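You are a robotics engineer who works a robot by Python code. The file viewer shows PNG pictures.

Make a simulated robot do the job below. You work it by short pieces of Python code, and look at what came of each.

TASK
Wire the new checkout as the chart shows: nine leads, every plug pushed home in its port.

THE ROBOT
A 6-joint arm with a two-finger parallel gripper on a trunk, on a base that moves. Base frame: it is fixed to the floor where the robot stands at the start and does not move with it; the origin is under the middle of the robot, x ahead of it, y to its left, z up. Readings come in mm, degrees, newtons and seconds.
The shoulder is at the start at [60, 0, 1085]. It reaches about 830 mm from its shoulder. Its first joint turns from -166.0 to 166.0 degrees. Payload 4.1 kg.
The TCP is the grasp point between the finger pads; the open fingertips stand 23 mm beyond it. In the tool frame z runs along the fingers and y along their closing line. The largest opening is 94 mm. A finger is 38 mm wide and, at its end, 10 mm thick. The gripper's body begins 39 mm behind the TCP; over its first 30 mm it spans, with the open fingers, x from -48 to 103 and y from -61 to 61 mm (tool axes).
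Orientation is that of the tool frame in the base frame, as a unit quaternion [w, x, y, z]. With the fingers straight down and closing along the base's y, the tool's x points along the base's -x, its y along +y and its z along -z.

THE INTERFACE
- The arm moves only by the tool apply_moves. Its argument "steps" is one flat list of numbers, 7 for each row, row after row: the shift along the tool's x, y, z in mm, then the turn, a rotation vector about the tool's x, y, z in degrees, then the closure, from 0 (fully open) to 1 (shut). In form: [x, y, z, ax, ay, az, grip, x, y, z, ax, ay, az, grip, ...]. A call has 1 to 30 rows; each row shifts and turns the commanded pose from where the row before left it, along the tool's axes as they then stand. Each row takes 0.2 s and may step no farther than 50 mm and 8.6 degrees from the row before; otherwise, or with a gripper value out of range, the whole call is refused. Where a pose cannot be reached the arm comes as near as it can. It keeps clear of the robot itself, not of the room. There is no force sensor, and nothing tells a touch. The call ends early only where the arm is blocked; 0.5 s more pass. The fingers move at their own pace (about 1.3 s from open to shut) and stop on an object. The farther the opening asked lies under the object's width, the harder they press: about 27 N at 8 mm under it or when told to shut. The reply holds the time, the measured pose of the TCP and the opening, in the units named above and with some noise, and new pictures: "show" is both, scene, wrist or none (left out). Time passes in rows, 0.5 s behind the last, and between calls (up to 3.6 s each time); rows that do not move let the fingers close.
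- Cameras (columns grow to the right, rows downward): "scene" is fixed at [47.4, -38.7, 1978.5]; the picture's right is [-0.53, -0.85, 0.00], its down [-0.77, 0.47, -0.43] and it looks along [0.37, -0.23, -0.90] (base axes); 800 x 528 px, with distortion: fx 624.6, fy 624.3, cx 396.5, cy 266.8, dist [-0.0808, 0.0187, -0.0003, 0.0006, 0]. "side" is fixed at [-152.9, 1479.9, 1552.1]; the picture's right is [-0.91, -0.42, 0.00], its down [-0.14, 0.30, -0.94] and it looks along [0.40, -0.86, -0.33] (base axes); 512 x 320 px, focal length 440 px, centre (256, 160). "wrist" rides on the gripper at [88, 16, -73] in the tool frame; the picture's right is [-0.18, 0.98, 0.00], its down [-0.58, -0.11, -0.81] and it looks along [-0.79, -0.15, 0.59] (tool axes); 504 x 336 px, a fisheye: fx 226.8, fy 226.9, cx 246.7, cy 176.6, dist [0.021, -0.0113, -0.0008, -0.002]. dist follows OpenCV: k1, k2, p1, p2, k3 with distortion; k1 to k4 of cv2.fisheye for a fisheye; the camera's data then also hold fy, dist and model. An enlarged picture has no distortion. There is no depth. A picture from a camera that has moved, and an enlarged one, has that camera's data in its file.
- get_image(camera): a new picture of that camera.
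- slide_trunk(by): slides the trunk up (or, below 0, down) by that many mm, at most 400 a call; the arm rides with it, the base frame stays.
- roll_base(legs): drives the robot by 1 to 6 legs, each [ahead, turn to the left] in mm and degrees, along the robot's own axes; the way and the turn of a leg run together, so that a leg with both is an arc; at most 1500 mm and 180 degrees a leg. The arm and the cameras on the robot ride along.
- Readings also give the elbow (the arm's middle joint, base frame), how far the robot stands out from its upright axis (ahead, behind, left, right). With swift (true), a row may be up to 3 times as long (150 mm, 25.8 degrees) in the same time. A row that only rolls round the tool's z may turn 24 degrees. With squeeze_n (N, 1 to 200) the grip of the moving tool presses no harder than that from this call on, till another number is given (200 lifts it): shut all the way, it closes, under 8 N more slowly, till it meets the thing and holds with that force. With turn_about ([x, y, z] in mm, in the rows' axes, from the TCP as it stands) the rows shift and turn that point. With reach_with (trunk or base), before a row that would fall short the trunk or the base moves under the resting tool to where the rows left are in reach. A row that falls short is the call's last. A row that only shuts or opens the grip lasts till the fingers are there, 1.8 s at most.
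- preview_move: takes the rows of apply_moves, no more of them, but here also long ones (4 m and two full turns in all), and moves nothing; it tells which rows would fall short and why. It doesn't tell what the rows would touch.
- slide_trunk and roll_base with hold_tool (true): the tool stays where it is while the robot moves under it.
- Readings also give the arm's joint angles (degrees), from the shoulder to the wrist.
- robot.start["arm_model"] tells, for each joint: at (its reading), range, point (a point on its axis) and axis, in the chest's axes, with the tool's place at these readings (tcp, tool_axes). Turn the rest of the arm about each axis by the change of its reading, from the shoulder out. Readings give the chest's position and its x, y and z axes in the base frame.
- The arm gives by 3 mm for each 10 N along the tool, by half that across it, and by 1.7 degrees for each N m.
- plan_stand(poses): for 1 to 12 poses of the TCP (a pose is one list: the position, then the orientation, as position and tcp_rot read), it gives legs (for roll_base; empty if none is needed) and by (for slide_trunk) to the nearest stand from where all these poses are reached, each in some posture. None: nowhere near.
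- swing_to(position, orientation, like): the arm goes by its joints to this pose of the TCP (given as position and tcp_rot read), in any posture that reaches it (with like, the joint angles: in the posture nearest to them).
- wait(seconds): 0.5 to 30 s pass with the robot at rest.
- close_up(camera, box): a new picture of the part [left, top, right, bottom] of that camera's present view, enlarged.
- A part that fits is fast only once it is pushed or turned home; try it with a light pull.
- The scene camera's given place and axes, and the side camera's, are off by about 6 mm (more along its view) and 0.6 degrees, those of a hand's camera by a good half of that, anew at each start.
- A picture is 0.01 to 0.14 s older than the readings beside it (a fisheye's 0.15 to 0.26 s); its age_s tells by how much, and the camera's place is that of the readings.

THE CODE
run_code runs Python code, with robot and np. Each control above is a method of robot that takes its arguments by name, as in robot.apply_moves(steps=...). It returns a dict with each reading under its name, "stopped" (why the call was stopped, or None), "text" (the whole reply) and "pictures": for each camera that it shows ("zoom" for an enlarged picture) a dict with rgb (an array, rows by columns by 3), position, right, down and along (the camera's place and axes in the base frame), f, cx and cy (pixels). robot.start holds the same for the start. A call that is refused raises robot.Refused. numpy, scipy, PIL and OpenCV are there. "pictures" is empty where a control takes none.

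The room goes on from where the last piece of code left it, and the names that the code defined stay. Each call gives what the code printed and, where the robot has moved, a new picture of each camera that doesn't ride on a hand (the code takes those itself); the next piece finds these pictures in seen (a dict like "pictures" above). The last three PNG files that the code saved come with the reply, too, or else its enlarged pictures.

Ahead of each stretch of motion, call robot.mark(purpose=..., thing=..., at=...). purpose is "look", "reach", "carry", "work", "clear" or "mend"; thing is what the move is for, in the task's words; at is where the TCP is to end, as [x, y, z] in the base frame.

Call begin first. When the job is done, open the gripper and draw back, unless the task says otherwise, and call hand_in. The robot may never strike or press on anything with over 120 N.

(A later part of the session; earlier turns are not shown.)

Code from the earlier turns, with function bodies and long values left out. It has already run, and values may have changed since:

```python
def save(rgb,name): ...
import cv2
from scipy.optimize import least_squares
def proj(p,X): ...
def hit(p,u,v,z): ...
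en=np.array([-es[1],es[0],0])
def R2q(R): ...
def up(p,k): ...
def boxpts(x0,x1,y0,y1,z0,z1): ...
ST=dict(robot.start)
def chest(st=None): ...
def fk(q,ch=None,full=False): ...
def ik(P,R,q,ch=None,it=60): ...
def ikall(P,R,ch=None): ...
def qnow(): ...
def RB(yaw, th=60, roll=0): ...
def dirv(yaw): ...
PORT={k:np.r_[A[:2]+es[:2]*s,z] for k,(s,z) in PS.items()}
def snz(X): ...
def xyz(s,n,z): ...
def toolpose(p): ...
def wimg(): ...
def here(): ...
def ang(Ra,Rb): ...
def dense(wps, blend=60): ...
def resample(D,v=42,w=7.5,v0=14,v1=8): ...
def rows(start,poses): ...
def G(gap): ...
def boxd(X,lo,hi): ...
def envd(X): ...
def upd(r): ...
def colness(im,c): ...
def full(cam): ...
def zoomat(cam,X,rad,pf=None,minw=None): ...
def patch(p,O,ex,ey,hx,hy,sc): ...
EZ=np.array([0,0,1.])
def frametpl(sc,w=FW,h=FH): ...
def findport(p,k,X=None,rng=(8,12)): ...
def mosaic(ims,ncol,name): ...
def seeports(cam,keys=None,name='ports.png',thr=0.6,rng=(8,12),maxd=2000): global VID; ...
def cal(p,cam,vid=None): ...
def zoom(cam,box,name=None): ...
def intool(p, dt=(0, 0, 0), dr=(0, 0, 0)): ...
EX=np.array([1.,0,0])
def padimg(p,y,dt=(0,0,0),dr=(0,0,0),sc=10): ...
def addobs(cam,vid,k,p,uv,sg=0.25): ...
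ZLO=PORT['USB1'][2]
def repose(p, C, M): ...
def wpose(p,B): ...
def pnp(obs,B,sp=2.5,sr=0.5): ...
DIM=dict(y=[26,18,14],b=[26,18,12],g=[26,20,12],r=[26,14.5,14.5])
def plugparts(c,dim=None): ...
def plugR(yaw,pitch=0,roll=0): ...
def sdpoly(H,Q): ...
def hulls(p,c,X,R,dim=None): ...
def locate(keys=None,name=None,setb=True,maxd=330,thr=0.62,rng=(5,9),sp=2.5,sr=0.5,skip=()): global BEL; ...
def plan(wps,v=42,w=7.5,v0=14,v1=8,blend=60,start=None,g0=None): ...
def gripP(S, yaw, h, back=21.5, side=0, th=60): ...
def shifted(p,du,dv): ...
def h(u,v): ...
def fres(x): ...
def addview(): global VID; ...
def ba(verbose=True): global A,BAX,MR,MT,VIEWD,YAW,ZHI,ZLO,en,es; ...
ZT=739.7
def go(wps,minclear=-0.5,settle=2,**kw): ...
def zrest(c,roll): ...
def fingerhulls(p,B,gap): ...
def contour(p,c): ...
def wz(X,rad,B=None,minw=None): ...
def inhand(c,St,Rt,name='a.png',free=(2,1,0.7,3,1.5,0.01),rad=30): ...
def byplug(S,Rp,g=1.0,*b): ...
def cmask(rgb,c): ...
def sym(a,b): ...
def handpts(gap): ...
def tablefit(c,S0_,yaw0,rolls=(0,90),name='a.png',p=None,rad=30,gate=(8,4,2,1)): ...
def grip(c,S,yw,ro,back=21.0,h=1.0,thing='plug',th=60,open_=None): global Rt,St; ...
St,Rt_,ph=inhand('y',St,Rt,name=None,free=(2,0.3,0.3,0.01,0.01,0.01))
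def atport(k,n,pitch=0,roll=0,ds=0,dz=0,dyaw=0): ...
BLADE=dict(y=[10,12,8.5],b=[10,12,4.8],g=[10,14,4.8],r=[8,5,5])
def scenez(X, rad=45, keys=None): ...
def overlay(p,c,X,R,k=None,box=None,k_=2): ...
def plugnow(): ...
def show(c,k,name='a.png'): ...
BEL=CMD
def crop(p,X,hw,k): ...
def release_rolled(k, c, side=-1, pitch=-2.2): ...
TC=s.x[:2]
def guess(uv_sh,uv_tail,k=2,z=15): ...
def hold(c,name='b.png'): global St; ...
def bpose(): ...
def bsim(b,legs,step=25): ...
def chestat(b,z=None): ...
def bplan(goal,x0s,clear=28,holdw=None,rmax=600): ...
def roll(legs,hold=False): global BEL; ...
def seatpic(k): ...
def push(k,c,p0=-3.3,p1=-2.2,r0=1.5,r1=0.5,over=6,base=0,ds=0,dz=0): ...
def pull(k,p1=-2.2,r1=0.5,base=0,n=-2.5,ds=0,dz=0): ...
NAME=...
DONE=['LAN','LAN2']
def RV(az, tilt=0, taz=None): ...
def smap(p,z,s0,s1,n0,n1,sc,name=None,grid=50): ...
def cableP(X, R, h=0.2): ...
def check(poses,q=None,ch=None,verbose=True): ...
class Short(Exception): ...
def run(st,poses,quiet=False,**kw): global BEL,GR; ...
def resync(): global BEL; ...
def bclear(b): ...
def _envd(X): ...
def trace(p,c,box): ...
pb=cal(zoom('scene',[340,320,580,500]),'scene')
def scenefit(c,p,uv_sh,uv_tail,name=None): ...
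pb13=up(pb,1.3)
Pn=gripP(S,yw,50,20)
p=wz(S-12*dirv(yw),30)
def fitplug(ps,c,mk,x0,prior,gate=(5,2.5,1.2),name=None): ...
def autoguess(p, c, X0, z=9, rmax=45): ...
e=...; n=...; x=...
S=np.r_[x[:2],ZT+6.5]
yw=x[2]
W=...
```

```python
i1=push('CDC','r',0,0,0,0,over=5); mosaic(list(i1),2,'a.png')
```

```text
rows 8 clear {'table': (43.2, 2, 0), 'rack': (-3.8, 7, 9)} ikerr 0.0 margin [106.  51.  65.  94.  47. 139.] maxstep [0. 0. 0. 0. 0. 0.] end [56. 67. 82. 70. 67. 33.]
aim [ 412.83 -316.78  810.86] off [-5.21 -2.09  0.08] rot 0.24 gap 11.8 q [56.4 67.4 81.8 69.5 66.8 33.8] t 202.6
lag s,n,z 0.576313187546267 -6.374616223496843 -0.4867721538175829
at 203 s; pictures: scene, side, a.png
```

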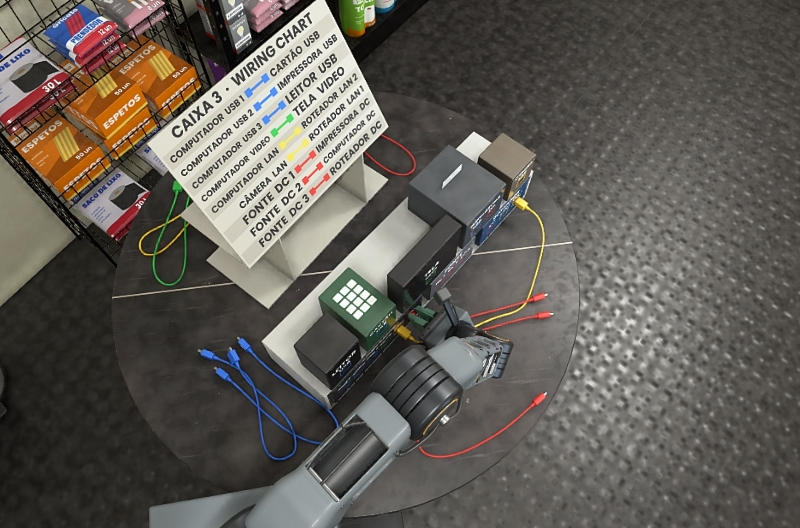

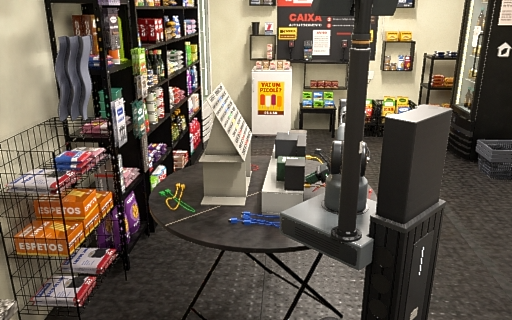

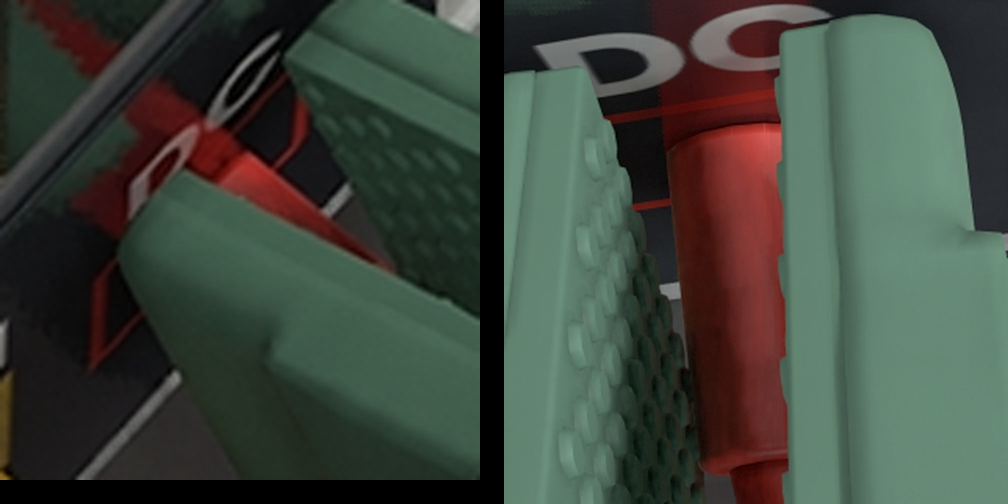

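```python
i2=pull('CDC',0,0,n=-3); mosaic(list(i2),2,'a.png')
pb=cal(zoom('scene',[440,340,600,470]),'scene')
S2,yw2=autoguess(pb,'r',hit(pb,*proj(pb,hit(cal(full('scene'),'scene'),541,398,747))[0],747)); print(S2,yw2,snz(S2))
for th_,ro_ in((60,0),):
    print([(np.round(q),round(m)) for q,m in ikall(gripP(S2,yw2,1),RB(yw2))])
```

```text
rows 4 clear {'table': (43.2, 0, 0), 'rack': (-1.5, 0, 35)} ikerr 0.0 margin [107.  50.  65.  94.  48. 138.] maxstep [0. 0. 0. 0. 0. 0.] end [57. 68. 82. 69. 67. 33.]
aim [ 405.21 -319.24  810.86] off [ 3.    0.18 -0.64] rot 0.61 gap 11.8 q [56.7 67.9 81.3 69.5 67.6 33.6] t 204.1
came back by 0.34688346114864327
[ 162.07 -452.54  748.7 ] -81.65784499017406 [ 300.91 -305.91  748.7 ]
[(array([ 72.,  65., 104., 168.,  50.,   3.]), -4), (array([  72.,   65.,  104.,  -12.,  -50., -177.]), -5)]
at 204 s; pictures: scene, side, a.png
```

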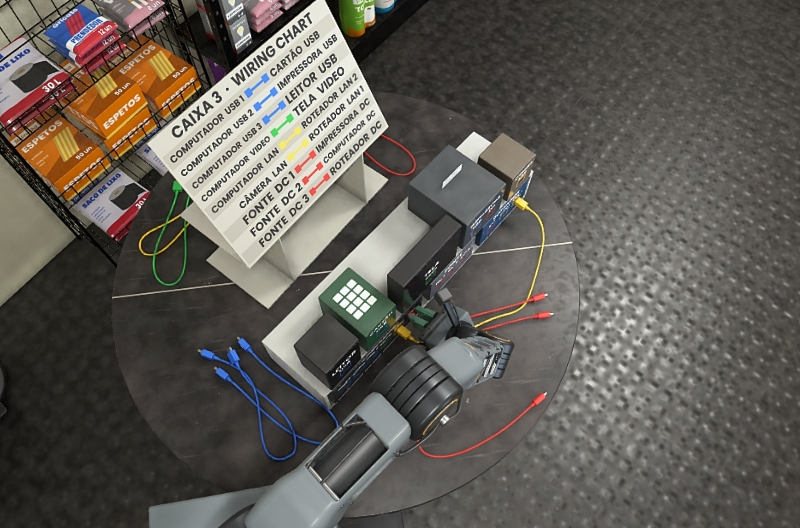

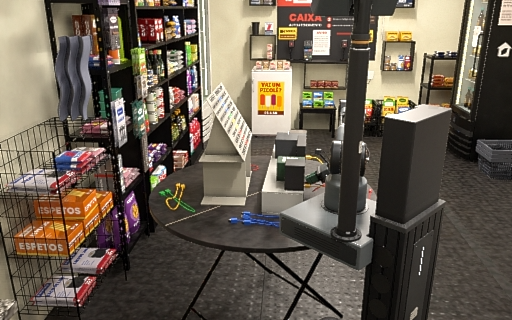

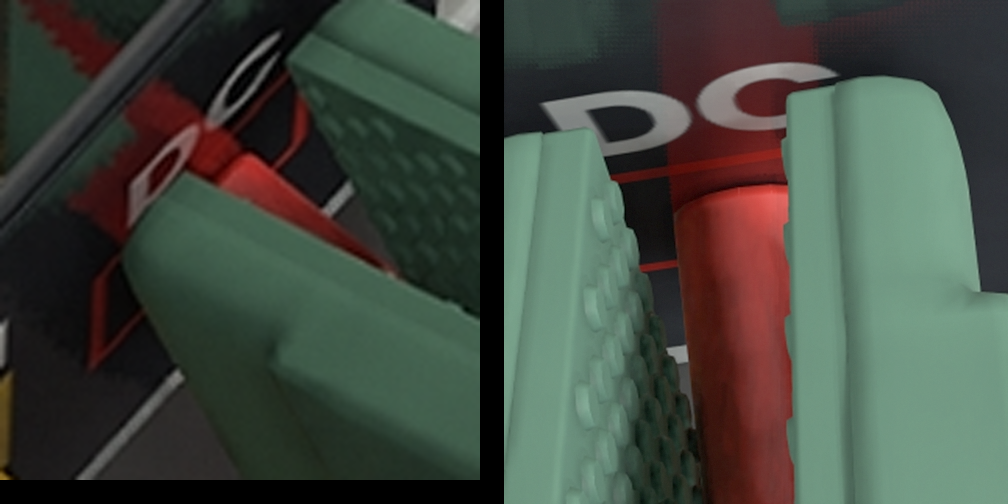

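```python
DONE.append('CDC')
def release_up(k,c,roll=0):
    g=G(DIM[c][1]+9); P,R,_=byplug(*atport(k,-1.2,0,roll)); u=R@RB(0).T@EZ
    robot.mark(purpose='clear',thing='let go of the plug in '+NAME[k],at=list(P+22*u-14*en))
    run(BEL,[(P,R,G(DIM[c][1]+1)),(P,R,g)],quiet=True)
    return [(P+22*u-14*en,R,g,10)]
W=release_up('CDC','r')
yg=yw2+9; Pn=gripP(S2,yg,50,20)
robot.mark(purpose='reach',thing='red DC lead, second plug',at=list(gripP(S2,yg,1,20)))
W+=[(xyz(265,-130,ZT+140),RB(-5),G(26),50),(Pn+[20,10,20],RB(yg+8),G(32),25),(Pn,RB(yg),G(32))]
go(W,v=40,w=8.3,v0=7,minclear=-1)
locate(skip=DONE,maxd=450,sp=1.5)
p=wz(S2-12*dirv(yw2),32); S,yw,_=tablefit('r',*autoguess(p,'r',S2-12*dirv(yw2)),p=p,gate=(4,2,1))
```

```text
rows 14 clear {'table': (50.0, 13, 0), 'rack': (10.0, 0, 34)} ikerr 0.0 margin [ 89.  52.  38.  12.  47. 137.] maxstep [ 3.  4.  4. 10.  3.  3.] end [ 75.  58. 107. 152.  46.   8.]
aim [ 153.01 -423.51  817.65] off [ 0.31 -1.67 -3.3 ] rot 0.39 gap 31.7 q [ 75.5  58.1 106.5 151.   46.1   8.9] t 208.9
locate 6 shift s,n,z [ 0.77 -0.82 -0.48] rot [0.21 0.41 0.09] res 0.04 0.14 sd [0.18 0.45 1.3 ]
roll 0 [ 163.07 -455.52  -81.75] err 0.26 416
at 209 s; pictures: scene, side, a.png
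```

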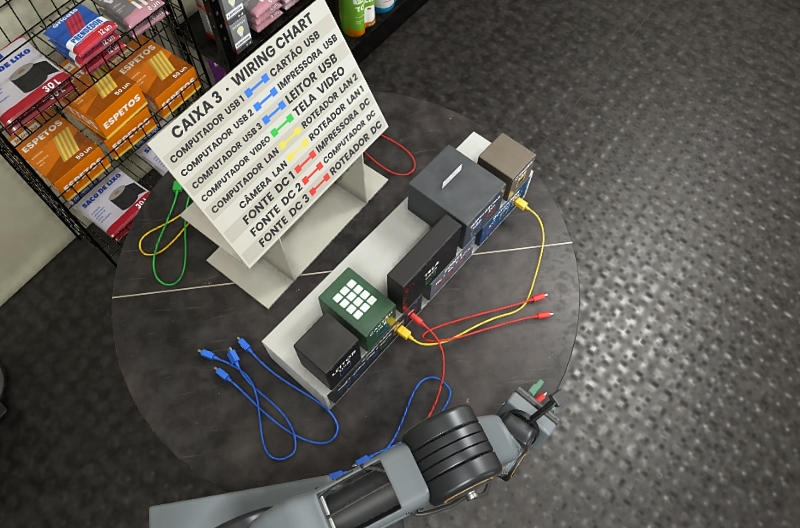

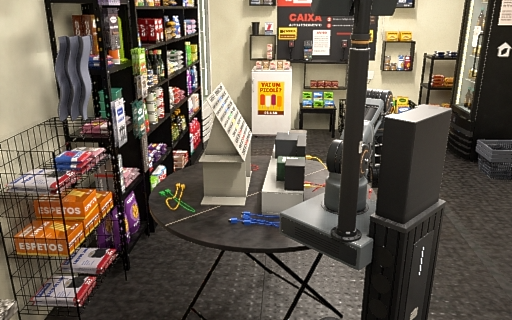

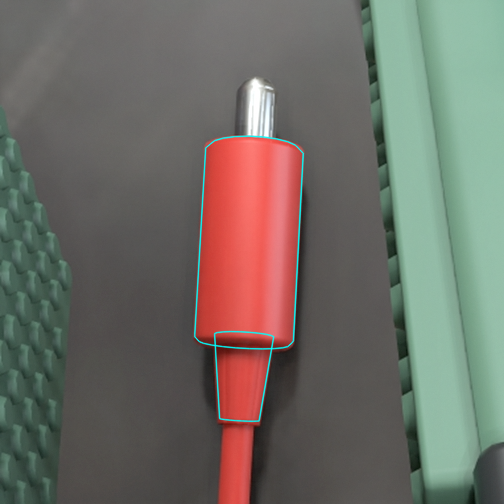

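```python
import inspect
p=robot.get_image(camera='scene')['pictures']['scene']; save(p['rgb'],'s.png')
w=wimg(); save(w['rgb'],'w.png')
S2,yw2,ro2=tablefit('r',S,yw)
print(S2,yw2)
```

```text
roll 0 [ 163.08 -455.51  -81.69] err 0.26 406
[ 163.08 -455.51  746.2 ] -81.69044212124368
at 209 s; pictures: s.png, w.png, a.png
```

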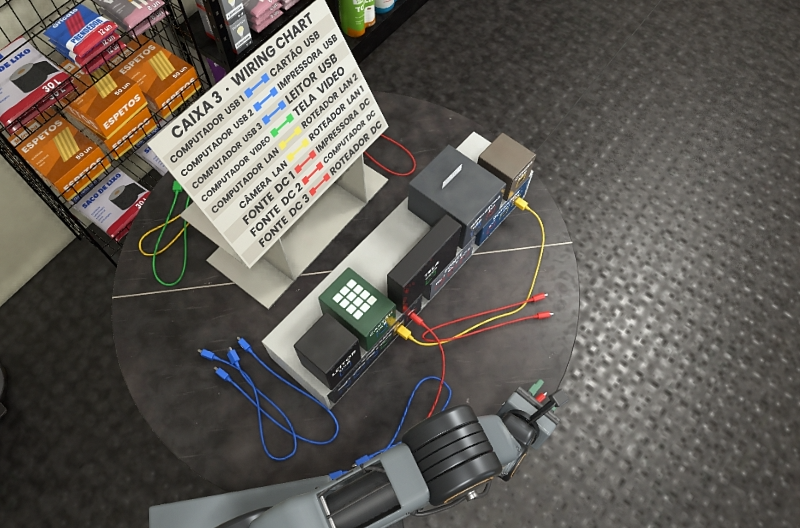

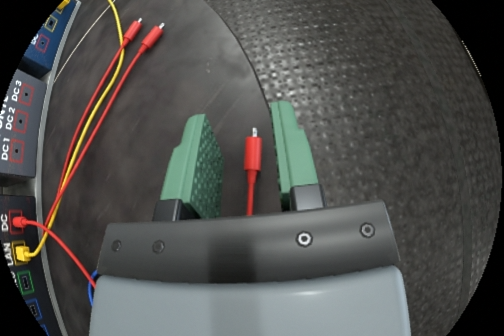

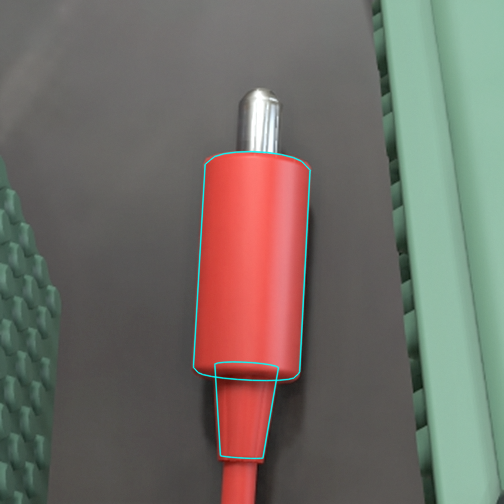

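```python
pw=wz(np.r_[S[:2],ZT+8]-12*dirv(yw),30)
x_,e_,n_,ims=fitplug([pw],'r',lambda x:(x[:3],plugR(x[3],0,0),None),np.r_[S,yw],[15,15,15,25],gate=(4,2,1),name='a.png'); print(x_,e_)
P_,R_=here(); print('BEL',BEL[0],'here',P_,'fk',fk(qnow())[0],'read',ST['position'])
for i in range(3): print(here()[0])
B_=locate(skip=DONE,setb=False,name='b.png')
```

```text
[ 162.08 -454.3   751.69  -81.8 ] 0.09364731356598825
BEL [ 152.47 -424.49  817.17] here [ 153.39 -425.24  813.09] fk [ 153.27 -425.68  815.29] read [153.3, -424.6, 814.7]
[ 153.39 -425.24  813.09]
[ 153.39 -425.24  813.09]
[ 153.39 -425.24  813.09]
too few ports 0
at 209 s; pictures: a.png
```

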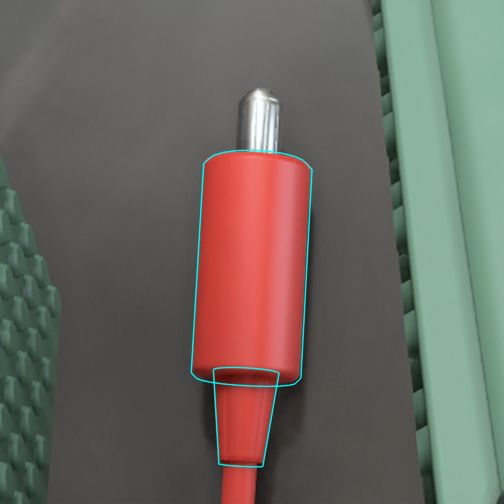

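```python
old=BEL; resync(); print(BEL[0],ang(old[1],BEL[1]))
BEL=(BEL[0]+[0,0,-0.9],BEL[1])
S,yw,ro=tablefit('r',S,yw)
print(S,yw)
for d in (5,7,8,9):
    yg=yw+d; Sg=S+0; 
    Pg=gripP(Sg,yg,0.7,21); print(d,[(np.round(q),round(m,1)) for q,m in ikall(Pg,RB(yg))])
print(snz(PORT['DC2']),snz(S))
```

```text
[ 152.85 -425.17  813.92] 0.7093078595082439
roll 0 [ 163.62 -455.27  -81.72] err 0.11 401
[ 163.62 -455.27  746.2 ] -81.72384485508464
5 [(array([ 74.,  66., 103., 160.,  49.,   5.]), 4.1), (array([  73.,   66.,  103.,  -20.,  -49., -175.]), -3.5)]
7 [(array([ 74.,  66., 102., 157.,  49.,   5.]), 7.4), (array([  74.,   66.,  102.,  -23.,  -49., -175.]), -2.6)]
8 [(array([ 75.,  66., 102., 155.,  49.,   6.]), 9.1), (array([  75.,   66.,  102.,  -25.,  -49., -174.]), -2.1)]
9 [(array([ 75.,  66., 102., 153.,  49.,   6.]), 10.8), (array([  75.,   66.,  102.,  -27.,  -49., -174.]), -1.6)]
[383.62  -0.   789.01] [ 303.98 -305.28  746.2 ]
at 209 s; pictures: a.png
```

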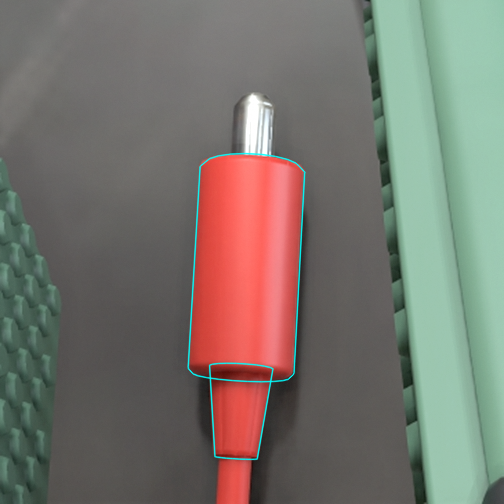

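```python
yg=yw+6; Cc=S-13*dirv(yw); Sg=Cc+13*dirv(yg)
grip('r',Sg,yg,0,back=21,h=0.7,thing='free plug of the red lead from COMPUTADOR DC')
hold('r'); print(St, ST['finger_gap'])
for rl in (0,-30,-40,-45,-55):
    for n_ in (-16,6):
        w=byplug(*atport('DC2',n_,0,rl)); print(rl,n_,[(np.round(q),round(m,1)) for q,m in ikall(w[0],w[1])])
```

```text
rows 5 clear {'table': (0.7, 4, 0)} ikerr 0.0 margin [ 89.  52.  41.   6.  66. 165.] maxstep [1. 2. 1. 3. 1. 1.] end [ 74.  66. 102. 158.  49.   5.]
aim [ 157.2  -424.56  768.35] off [ 1.13 -0.14  2.06] rot 0.17 gap 29.8 q [ 73.6  65.6 102.5 158.6  49.    5. ] t 210.5
aim [ 157.2  -424.56  768.35] off [ 1.12 -0.01  1.6 ] rot 0.18 gap 11.7 q [ 73.6  65.7 102.5 158.6  49.    5. ] t 211.3
in hand: fwd,left,up,yaw,pitch,roll [-0.65 -0.27 -0.06 -0.   -0.    0.  ] err 0.17 181 shoulder [ 30.77  -0.27 -22.21]
[-3.85  0.27 37.76] 11.7
0 -16 []
0 6 []
-30 -16 [(array([57., 83., 50., 77., 66., 18.]), 35.3), (array([  57.,   83.,   50., -103.,  -66., -162.]), 10.4)]
-30 6 [(array([55., 82., 51., 78., 64., 18.]), 35.7), (array([  55.,   82.,   51., -102.,  -64., -162.]), 10.2)]
-40 -16 [(array([58., 81., 56., 84., 64.,  3.]), 36.7), (array([  58.,   81.,   56.,  -96.,  -64., -177.]), -5.2)]
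-40 6 [(array([55., 81., 57., 86., 63.,  2.]), 37.1), (array([  55.,   81.,   57.,  -94.,  -63., -178.]), -5.5)]
-45 -16 [(array([58., 81., 58., 88., 64., -5.]), 36.9), (array([ 58.,  81.,  58., -92., -64., 175.]), -3.3)]
-45 6 [(array([55., 81., 59., 90., 63., -5.]), 37.3), (array([ 55.,  81.,  59., -90., -63., 175.]), -2.9)]
-55 -16 [(array([ 58.,  81.,  61.,  94.,  65., -19.]), 36.5), (array([ 58.,  81.,  61., -86., -65., 161.]), 11.0)]
-55 6 [(array([ 56.,  81.,  61.,  96.,  64., -20.]), 36.9), (array([ 56.,  81.,  61., -84., -64., 160.]), 11.6)]
at 211 s; pictures: scene, side, b.png
```

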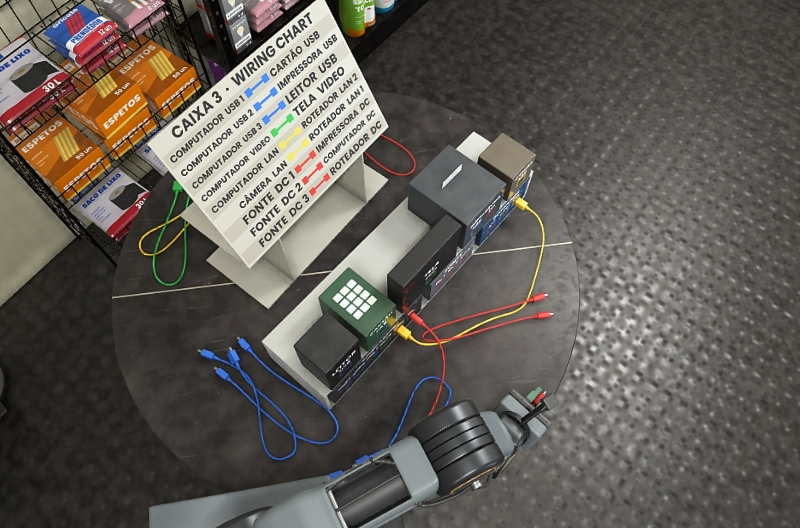

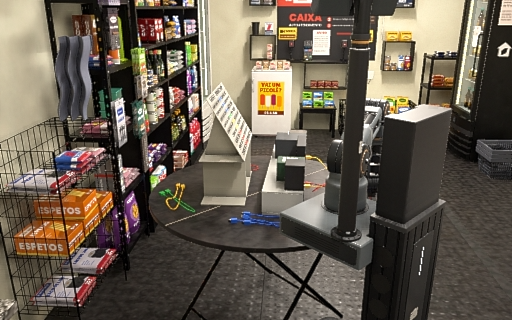

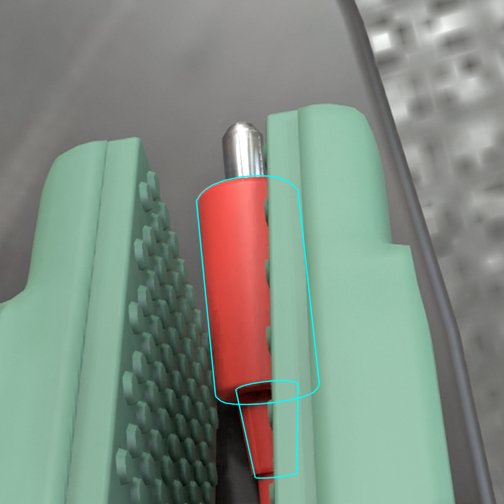

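```python
St[1]=0; RL=-35; k='DC2'
X0,R0=plugnow()
W=[(BEL[0]+[5,0,55],BEL[1],1.0,30),
   byplug(xyz(375,-130,825),plugR(YAW-22,0,RL*0.8),1.0,60),
   byplug(*atport(k,-50,0,RL,dz=3),1.0,20),
   byplug(*atport(k,-16,0,RL))]
st,poses=plan(W,v=36,w=7.5,v0=10,v1=4); check(poses)
robot.mark(purpose='carry',thing='red plug to FONTE DC2',at=list(W[-1][0]))
go(W,v=36,w=7.5,v0=10,v1=4)
locate(skip=DONE,name='b.png'); show('r',k)
```

```text
rows 18 clear {'table': (17.0, 0, 0), 'rack': (17.4, 17, 9)} ikerr 0.0 margin [ 90.  36.  40.   6.  49. 161.] maxstep [2. 5. 8. 7. 3. 1.] end [58. 82. 53. 80. 65. 11.]
rows 18 clear {'table': (17.0, 0, 0), 'rack': (17.4, 17, 9)} ikerr 0.0 margin [ 90.  36.  40.   6.  49. 161.] maxstep [2. 5. 8. 7. 3. 1.] end [58. 82. 53. 80. 65. 11.]
aim [ 430.18 -439.66  807.2 ] off [ 1.53 -0.99  2.19] rot 0.35 gap 11.7 q [57.4 81.5 53.5 80.3 64.4 10.8] t 215.4
locate 8 shift s,n,z [0.07 0.54 1.51] rot [-0.31  0.26 -0.18] res 0.08 0.14 sd [0.11 0.09 0.17]
shoulder from port s,n,z [  0.23 -15.61   1.37] scene reg [[0.7, 2.1], [0.8, 2.1], [0.9, 2.0], [0.7, 2.1]]
at 215 s; pictures: scene, side, b.png, a.png
```

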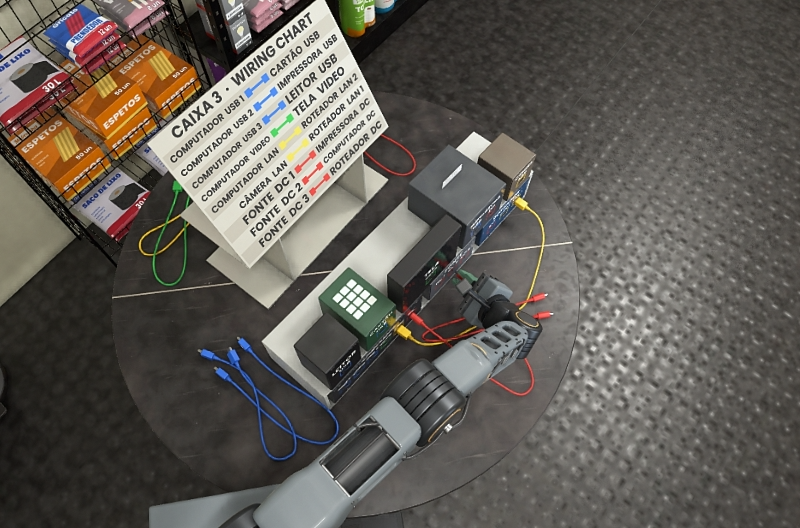

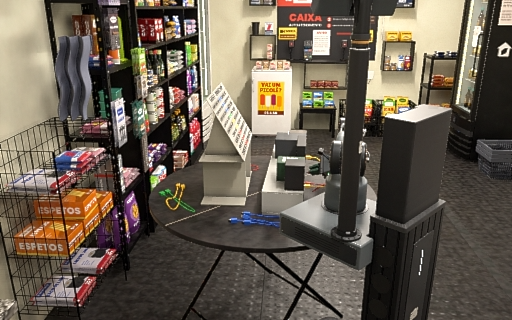

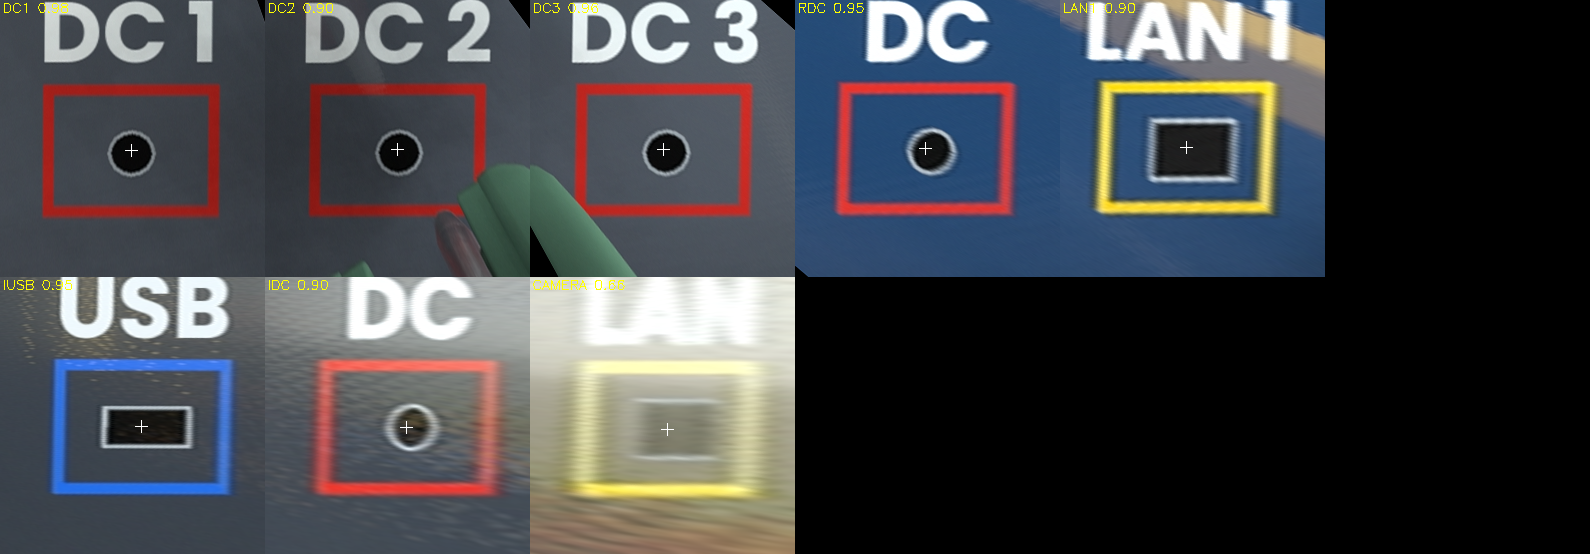

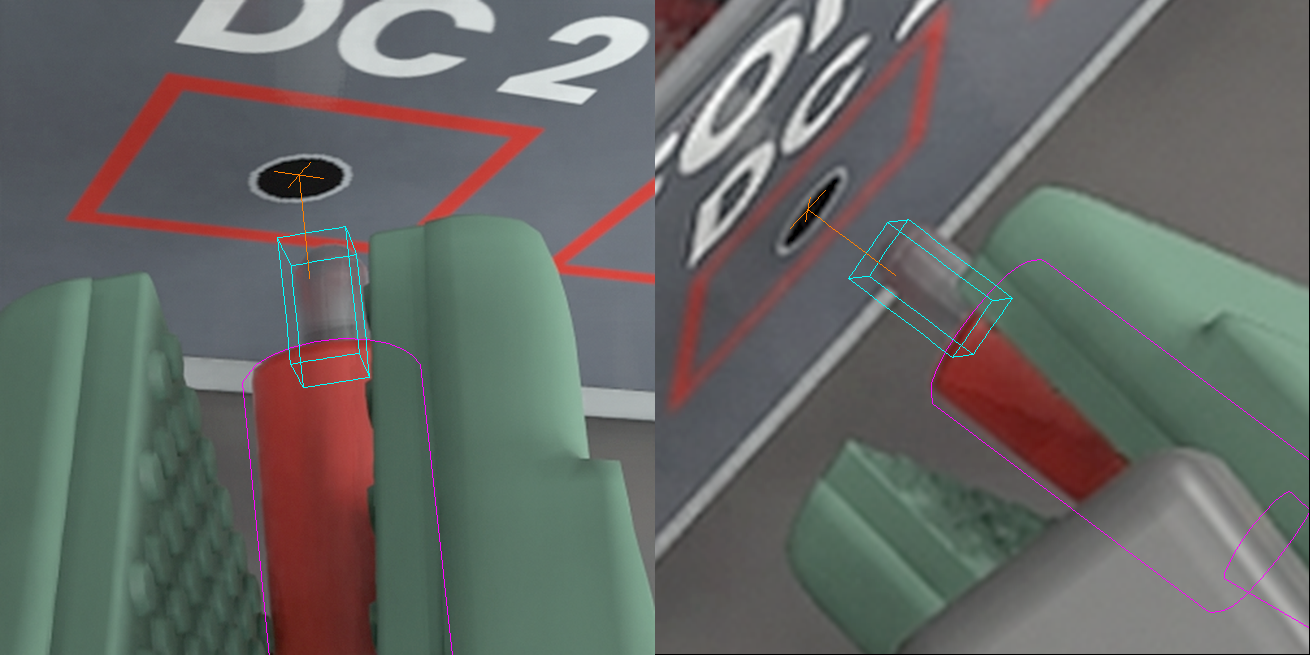

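```python
St[1]=0.25
a,b=push(k,'r',0,0,0,0,over=6,base=RL)
c_,d_=pull(k,0,0,base=RL,n=-3)
mosaic([a,b,c_,d_],4,'a.png')
```

```text
rows 8 clear {'table': (37.0, 1, 12), 'rack': (-4.6, 7, 8)} ikerr 0.0 margin [107.  36.  52.  82.  51. 162.] maxstep [0. 0. 0. 0. 0. 0.] end [55. 81. 54. 82. 63. 10.]
aim [ 451.06 -432.72  807.06] off [-5.83 -2.7   0.42] rot 0.44 gap 11.7 q [55.8 81.  54.8 81.7 63.  10.3] t 217.5
lag s,n,z -0.41263050430299525 -6.639309634012118 0.14880868249497325
rows 4 clear {'table': (37.0, 0, 12), 'rack': (-2.0, 0, 35)} ikerr 0.0 margin [108.  37.  52.  82.  51. 162.] maxstep [0. 0. 0. 0. 0. 0.] end [56. 81. 54. 82. 64. 10.]
aim [ 442.49 -435.48  807.06] off [ 3.05 -0.29  1.39] rot 0.66 gap 11.7 q [56.2 81.7 53.5 81.3 64.3 10.7] t 218.8
came back by 0.3775550004033549
at 219 s; pictures: scene, side
```

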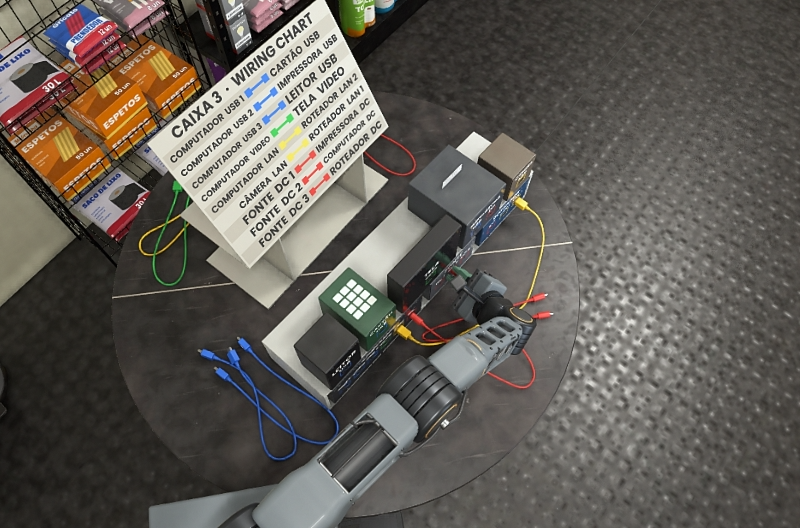

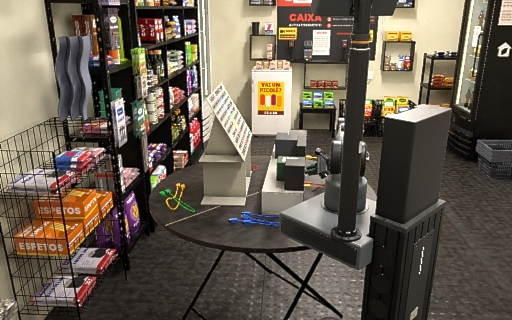

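View /workdir/runs/start0/a.png

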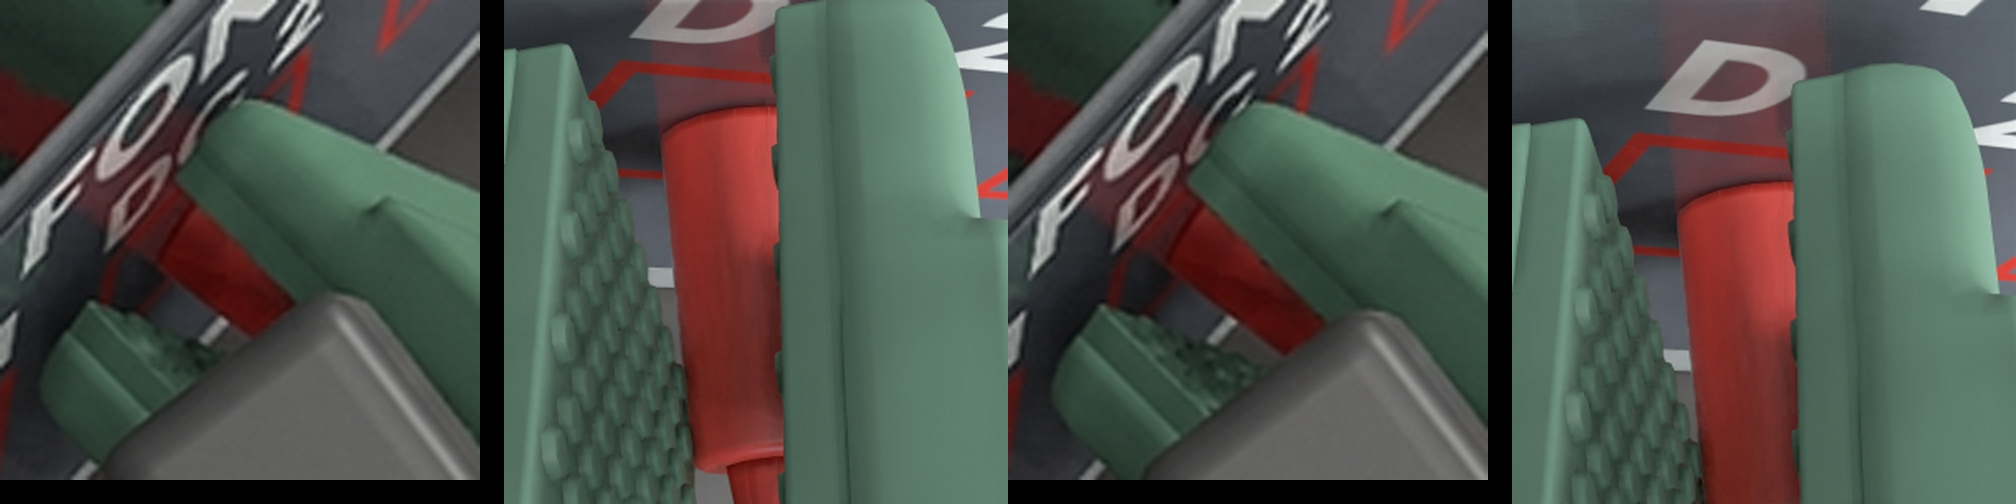

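```python
import os; print(os.getcwd())
mosaic([a,b,c_,d_],4,'c.png')
pg=cal(zoom('scene',[110,165,230,295]),'scene'); save(pg['rgb'],'g.png')
psd=cal(zoom('side',[140,165,220,225]),'side'); save(psd['rgb'],'h.png')
print(pg['rgb'].shape,psd['rgb'].shape)
```

```text
/workdir/runs/start0
(525, 800, 3) (320, 512, 3)
at 219 s; pictures: g.png, h.png
```

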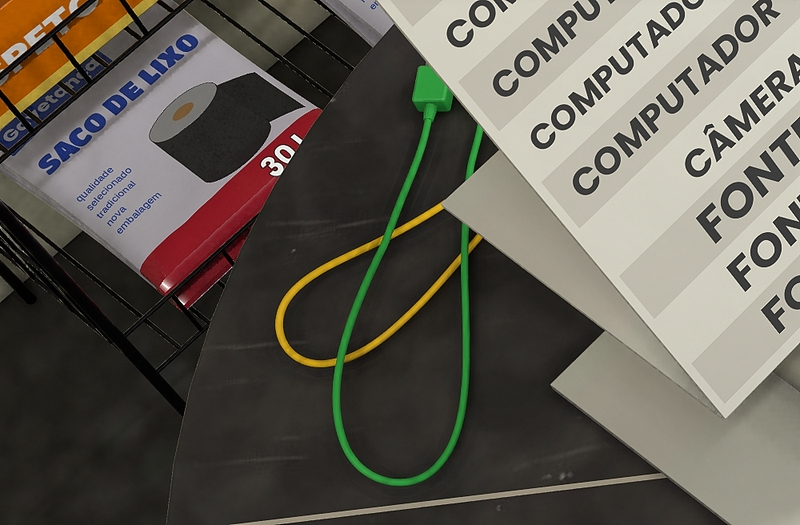

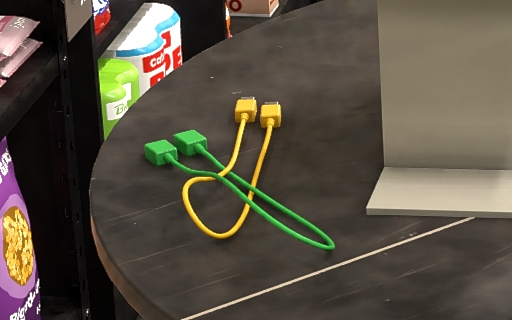

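```python
DONE.append('DC2')
psd=cal(zoom('side',[150,178,200,210]),'side'); im=cv2.resize(psd['rgb'],None,fx=2.5,fy=2.5,interpolation=cv2.INTER_CUBIC); save(im,'h.png')
pg=cal(zoom('scene',[110,165,230,295]),'scene')
pts=[(400,483),(345,440),(337,390),(345,340),(385,245),(415,165),(430,115),(455,445),(467,380),(465,255),(478,140)]
for u in pts: print(u,hit(pg,*u,ZT+2))
print('yellow')
for u in [(277,325),(300,285),(385,240),(440,207),(330,363),(400,320),(465,255)]: print(u,hit(pg,*u,ZT+2))
```

```text
(400, 483) [788.88 100.96 741.7 ]
(345, 440) [829.4  117.07 741.7 ]
(337, 390) [861.05 109.27 741.7 ]
(345, 340) [888.63  93.56 741.7 ]
(385, 245) [935.12  50.56 741.7 ]
(415, 165) [976.82  14.88 741.7 ]
(430, 115) [1004.75   -6.11  741.7 ]
(455, 445) [794.76  65.96 741.7 ]
(467, 380) [829.    44.36 741.7 ]
(465, 255) [904.92  13.6  741.7 ]
(478, 140) [973.69 -23.61 741.7 ]
yellow
(277, 325) [917.8  123.03 741.7 ]
(300, 285) [935.62 102.29 741.7 ]
(385, 240) [938.25  49.29 741.7 ]
(440, 207) [942.43  13.45 741.7 ]
(330, 363) [879.19 106.29 741.7 ]
(400, 320) [884.5   61.95 741.7 ]
(465, 255) [904.92  13.6  741.7 ]
at 219 s; pictures: h.png
```

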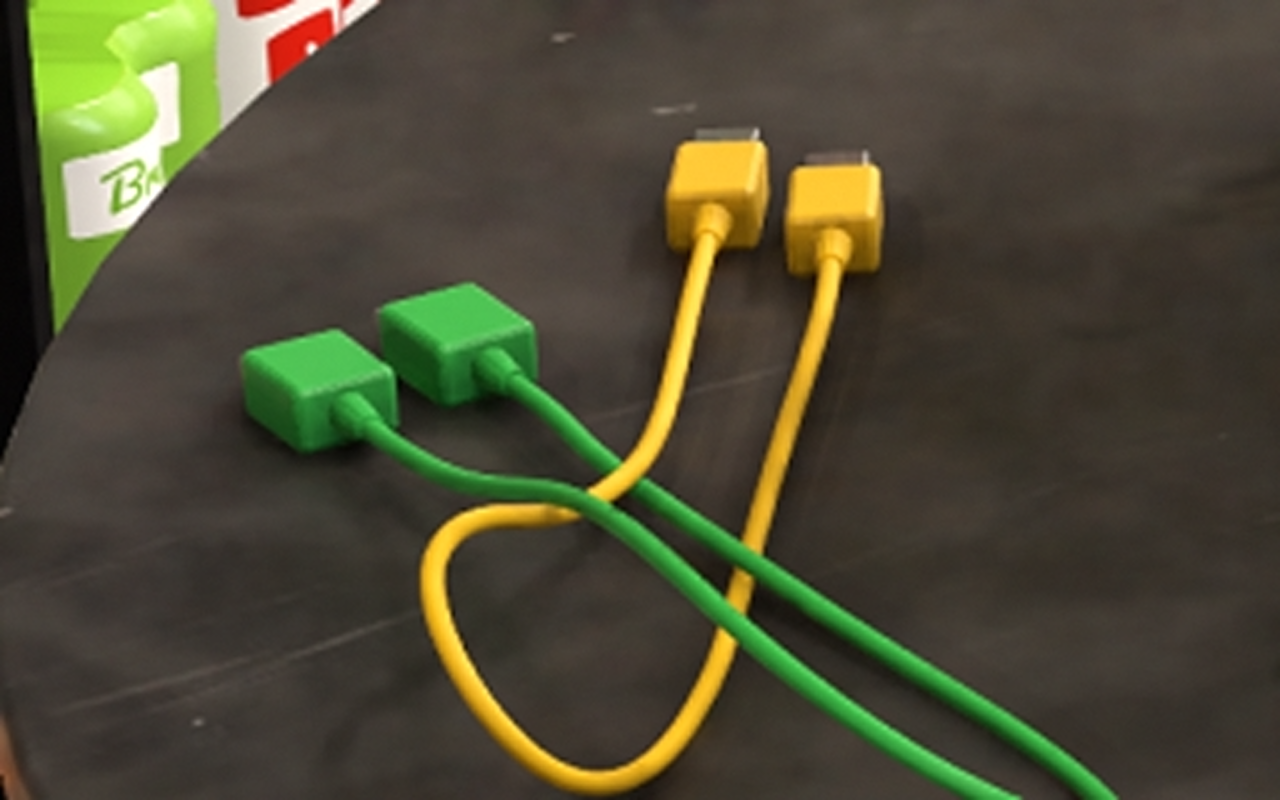

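```python
GA=np.array([789.,101.,ZT+2]); print(snz(GA),snz(np.r_[TC,0]))
for az in (68,-112):
  for tl in (0,15,-15):
    R=RV(az,tl); P=cableP(GA,R,0.3)
    print(az,tl,P,[(np.round(q),round(m,1)) for q,m in ikall(P,R)])
    print('  up',[(np.round(q),round(m,1)) for q,m in ikall(P+[-60,0,380],R)])
print(qnow())
for s_,n_,z_,az in [(335,-212,1078,30),(80,-262,815,30),(-20,-282,773,30),(-20,-282,773,45)]:
    print(xyz(s_,n_,z_),[(np.round(q),round(m,1)) for q,m in ikall(xyz(s_,n_,z_),RV(az))])
```

```text
[-33.67 460.58 741.7 ] [250.5  191.71   0.  ]
68 0 [789. 101. 763.] []
  up [(array([-18.,  43.,  47.,  -0.,  89., 110.]), 25.6), (array([-18.,  43.,  47., 180., -89., -70.]), -16.0)]
68 15 [791.9  108.17 767.13] [(array([-15.,  86.,  33.,  17.,  58.,  98.]), 30.7), (array([ -15.,   86.,   33., -163.,  -58.,  -82.]), 1.0)]
  up [(array([-14.,  40.,  53.,  15.,  83., 105.]), 32.3), (array([ -14.,   40.,   53., -165.,  -83.,  -75.]), -1.5)]
68 -15 [786.1   93.83 767.13] []
  up [(array([-22.,  48.,  39., -14.,  98., 112.]), 16.5), (array([-22.,  48.,  39., 166., -98., -68.]), -2.0)]
-112 0 [789. 101. 763.] []
  up [(array([-18.,  43.,  47.,  -0.,  89., -70.]), 25.5), (array([-18.,  43.,  47., 180., -89., 110.]), -16.0)]
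-112 15 [786.1   93.83 767.13] []
  up [(array([-22.,  48.,  39., -14.,  99., -68.]), 16.5), (array([-22.,  48.,  39., 166., -99., 112.]), -2.0)]
-112 -15 [791.9  108.17 767.13] [(array([-15.,  86.,  33.,  17.,  58., -82.]), 30.6), (array([ -15.,   86.,   33., -163.,  -58.,   98.]), 1.0)]
  up [(array([-14.,  40.,  53.,  15.,  83., -75.]), 32.2), (array([ -14.,   40.,   53., -165.,  -83.,  105.]), -1.5)]
[56.2 81.7 53.5 81.3 64.3 10.7]
[ 261.91 -456.19 1078.  ] [(array([59., 47., 52.,  0., 81., 71.]), 33.8), (array([  59.,   47.,   52., -180.,  -81., -109.]), -16.0)]
[ 136.11 -228.82  815.  ] [(array([ 72.,  39., 125.,   0.,  16.,  57.]), 22.5), (array([  72.,   39.,  125., -180.,  -16., -123.]), -15.9)]
[  86.4  -139.77  773.  ] [(array([ 83.,  43., 137.,  -1.,  -1.,  47.]), 9.7), (array([ 83.,  43., 137.,  -3.,  -1.,  49.]), 9.7), (array([ 83.,  43., 137.,  -9.,  -1.,  55.]), 9.7), (array([  83.,   43.,  137.,  179.,    1., -132.]), -14.5), (array([  83.,   43.,  137.,  169.,    1., -123.]), -4.8)]
[  86.4  -139.77  773.  ] [(array([ 83.,  43., 137.,  -2.,  -1.,  33.]), 9.7), (array([ 83.,  43., 137.,  -3.,  -1.,  34.]), 9.7), (array([  83.,   43.,  137.,  178.,    1., -147.]), -14.2)]
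at 219 s; pictures: none, as the robot has not moved
```

```python
Rg=RV(55,16); Pg=cableP(np.array([792.,108,ZT+2]),Rg,0.3)
g=G(22); P,R,_=byplug(*atport('DC2',-1.2,0,RL)); u=R@RB(0).T@EZ
Wt=[(P+22*u-14*en,R,g,10),
    (xyz(330,-100,885),RB(YAW+3,50,-25),g,70),
    (xyz(40,-70,960),RV(35,25),g,120),
    (xyz(-70,250,930),RV(50,18),g,100),
    (Pg+[0,0,45],Rg,g)]
st,poses=plan(Wt,v=46,w=8,v0=7,start=(P,R),g0=g); _=check(poses)
```

```text
rows 24 clear {'table': (43.0, 0, 1), 'rack': (-17.1, 10, 35), 'chart': (24.5, 23, 56)} ikerr 0.0 margin [102.  40.  10.  82.  51.  62.] maxstep [ 9.  9. 13.  7.  4.  7.] end [-16.  76.  45.  18.  52. 110.]
at 219 s; pictures: none, as the robot has not moved
```

```python
Wt=[(P+22*u-14*en,R,g,10),
    (xyz(320,-95,905),RB(YAW+3,50,-25),g,70),
    (xyz(70,-60,1020),RV(35,28),g,120),
    (xyz(-75,200,985),RV(50,20),g,110),
    (Pg+[0,0,45],Rg,g)]
st,poses=plan(Wt,v=46,w=8,v0=7,start=(P,R),g0=g); qs,worst,_,_=check(poses)
print([round(min(v.min() for k_,v in _envd(p_+handpts(22)[:,:3]@r_.T).items() if k_=='rack')) for p_,r_,g_ in poses])
```

```text
rows 24 clear {'table': (43.4, 0, 1), 'rack': (11.1, 0, 8), 'chart': (24.5, 23, 56)} ikerr 0.0 margin [103.  40.  14.  82.  51.  62.] maxstep [ 9.  9. 13.  7.  4.  6.] end [-16.  76.  45.  18.  52. 110.]
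[11, 27, 48, 58, 55, 48, 49, 49, 38, 30, 23, 20, 16, 51, 73, 96, 117, 133, 137, 151, 176, 202, 221, 231]
at 219 s; pictures: none, as the robot has not moved
```

```python
for X,az,tl in [((792,108),55,16),((797,114),40,14),((800,116),35,14),((806,118),20,12),((806,118),20,16)]:
    R_=RV(az,tl); P_=cableP(np.array([*X,ZT+2.]),R_,0.3); sol=ikall(P_,R_); print(X,az,tl,[(np.round(q),round(m,1)) for q,m in sol])
    if sol:
        check([(P_+np.array([-0.1,0.1,1])*t,R_,G(20)) for t in np.linspace(0,380,20)],q=sol[0][0])
m=smap(cal(zoom('scene',[130,225,210,300]),'scene'),ZT+2,-90,60,430,580,5,'g.png',grid=25)
```

```text
(792, 108) 55 16 [(array([-16.,  83.,  39.,  18.,  51., 110.]), 34.7), (array([ -16.,   83.,   39., -162.,  -51.,  -70.]), 1.8)]
rows 20 clear {'table': (0.3, 0, 0), 'chart': (24.5, 0, 56)} ikerr 0.0 margin [145.  35.  37. 146.  35.  50.] maxstep [0. 4. 5. 0. 3. 1.] end [-19.  44.  47.  13.  80. 122.]
(797, 114) 40 14 [(array([-17.,  83.,  38.,  13.,  49., 129.]), 34.7), (array([ -17.,   83.,   38., -167.,  -49.,  -51.]), -3.3)]
rows 20 clear {'table': (0.3, 0, 0), 'chart': (40.4, 0, 56)} ikerr 0.0 margin [143.  35.  36. 151.  36.  32.] maxstep [0. 4. 5. 0. 3. 1.] end [-21.  44.  46.   9.  79. 140.]
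(800, 116) 35 14 [(array([-18.,  84.,  38.,  11.,  48., 135.]), 34.3), (array([ -18.,   84.,   38., -169.,  -48.,  -45.]), -4.5)]
rows 20 clear {'table': (0.3, 0, 0), 'chart': (44.3, 0, 56)} ikerr 0.0 margin [143.  34.  36. 152.  36.  27.] maxstep [0. 4. 5. 0. 3. 1.] end [-21.  45.  45.   8.  79. 145.]
(806, 118) 20 12 [(array([-19.,  87.,  32.,   6.,  51., 155.]), 16.7), (array([ -19.,   87.,   32., -174.,  -51.,  -25.]), -10.4)]
rows 20 clear {'table': (0.3, 0, 0), 'chart': (53.6, 0, 56)} ikerr 0.0 margin [141.  31.  30. 158.  34.  10.] maxstep [0. 5. 6. 0. 4. 0.] end [-23.  47.  40.   4.  81. 162.]
(806, 118) 20 16 [(array([-19.,  82.,  41.,   9.,  42., 152.]), 19.8), (array([ -18.,   82.,   41., -171.,  -42.,  -28.]), -7.2)]
rows 20 clear {'table': (0.3, 0, 0), 'chart': (53.1, 0, 56)} ikerr 0.0 margin [142.  36.  39. 155.  41.  11.] maxstep [0. 4. 4. 0. 3. 1.] end [-22.  43.  48.   5.  74. 161.]
at 219 s; pictures: g.png
```

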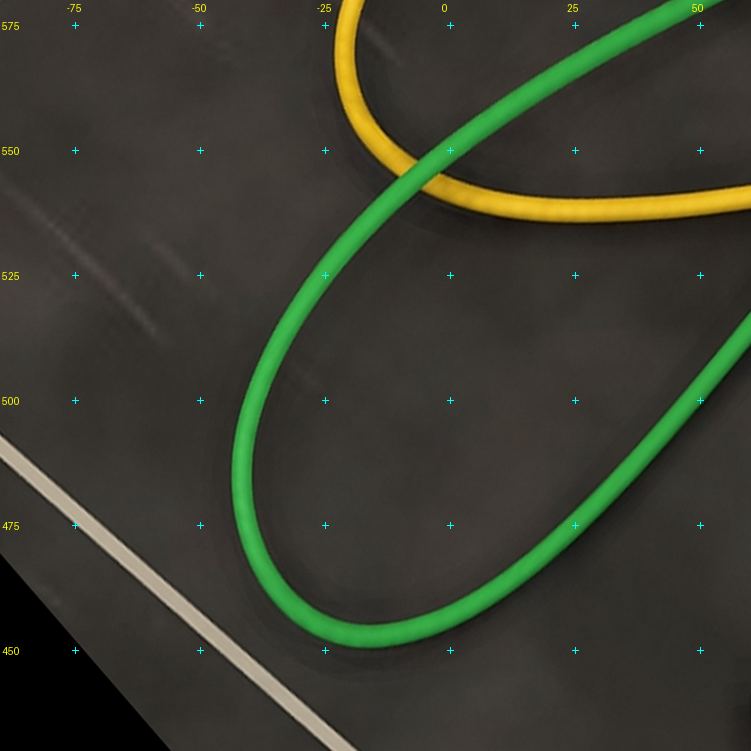

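```python
Xg=xyz(-37,466,ZT+2); Rg=RV(45,15); Pg=cableP(Xg,Rg,0.3)
W=release_up('DC2','r',RL); g=W[0][2]
W+=[(xyz(320,-95,905),RB(YAW+3,50,-25),g,70),
    (xyz(70,-65,1035),RV(33,28),g,120),
    (xyz(-85,200,1000),RV(42,19),g,110),
    (Pg+[0,0,40],Rg,g)]
robot.mark(purpose='reach',thing='loop of the green lead',at=list(Pg))
go(W,v=46,w=8,v0=7,minclear=-1)
resync(); w=wimg(); save(w['rgb'],'w.png')
pw=wz(Xg,45); m=smap(pw,ZT+2,-75,5,430,510,8,'g.png',grid=10)
```

```text
rows 25 clear {'table': (40.3, 24, 0), 'rack': (10.8, 0, 8), 'chart': (29.6, 24, 56)} ikerr 0.0 margin [103.  40.  13.  82.  51.  50.] maxstep [ 9.  9. 13.  6.  4.  7.] end [-16.  76.  45.  15.  50. 122.]
aim [798.6  111.3  807.13] off [-1.72  3.09  6.33] rot 0.58 gap 21.9 q [-16.3  74.7  47.2  15.6  49.2 120.9] t 225.4
at 225 s; pictures: scene, side, w.png, g.png
```

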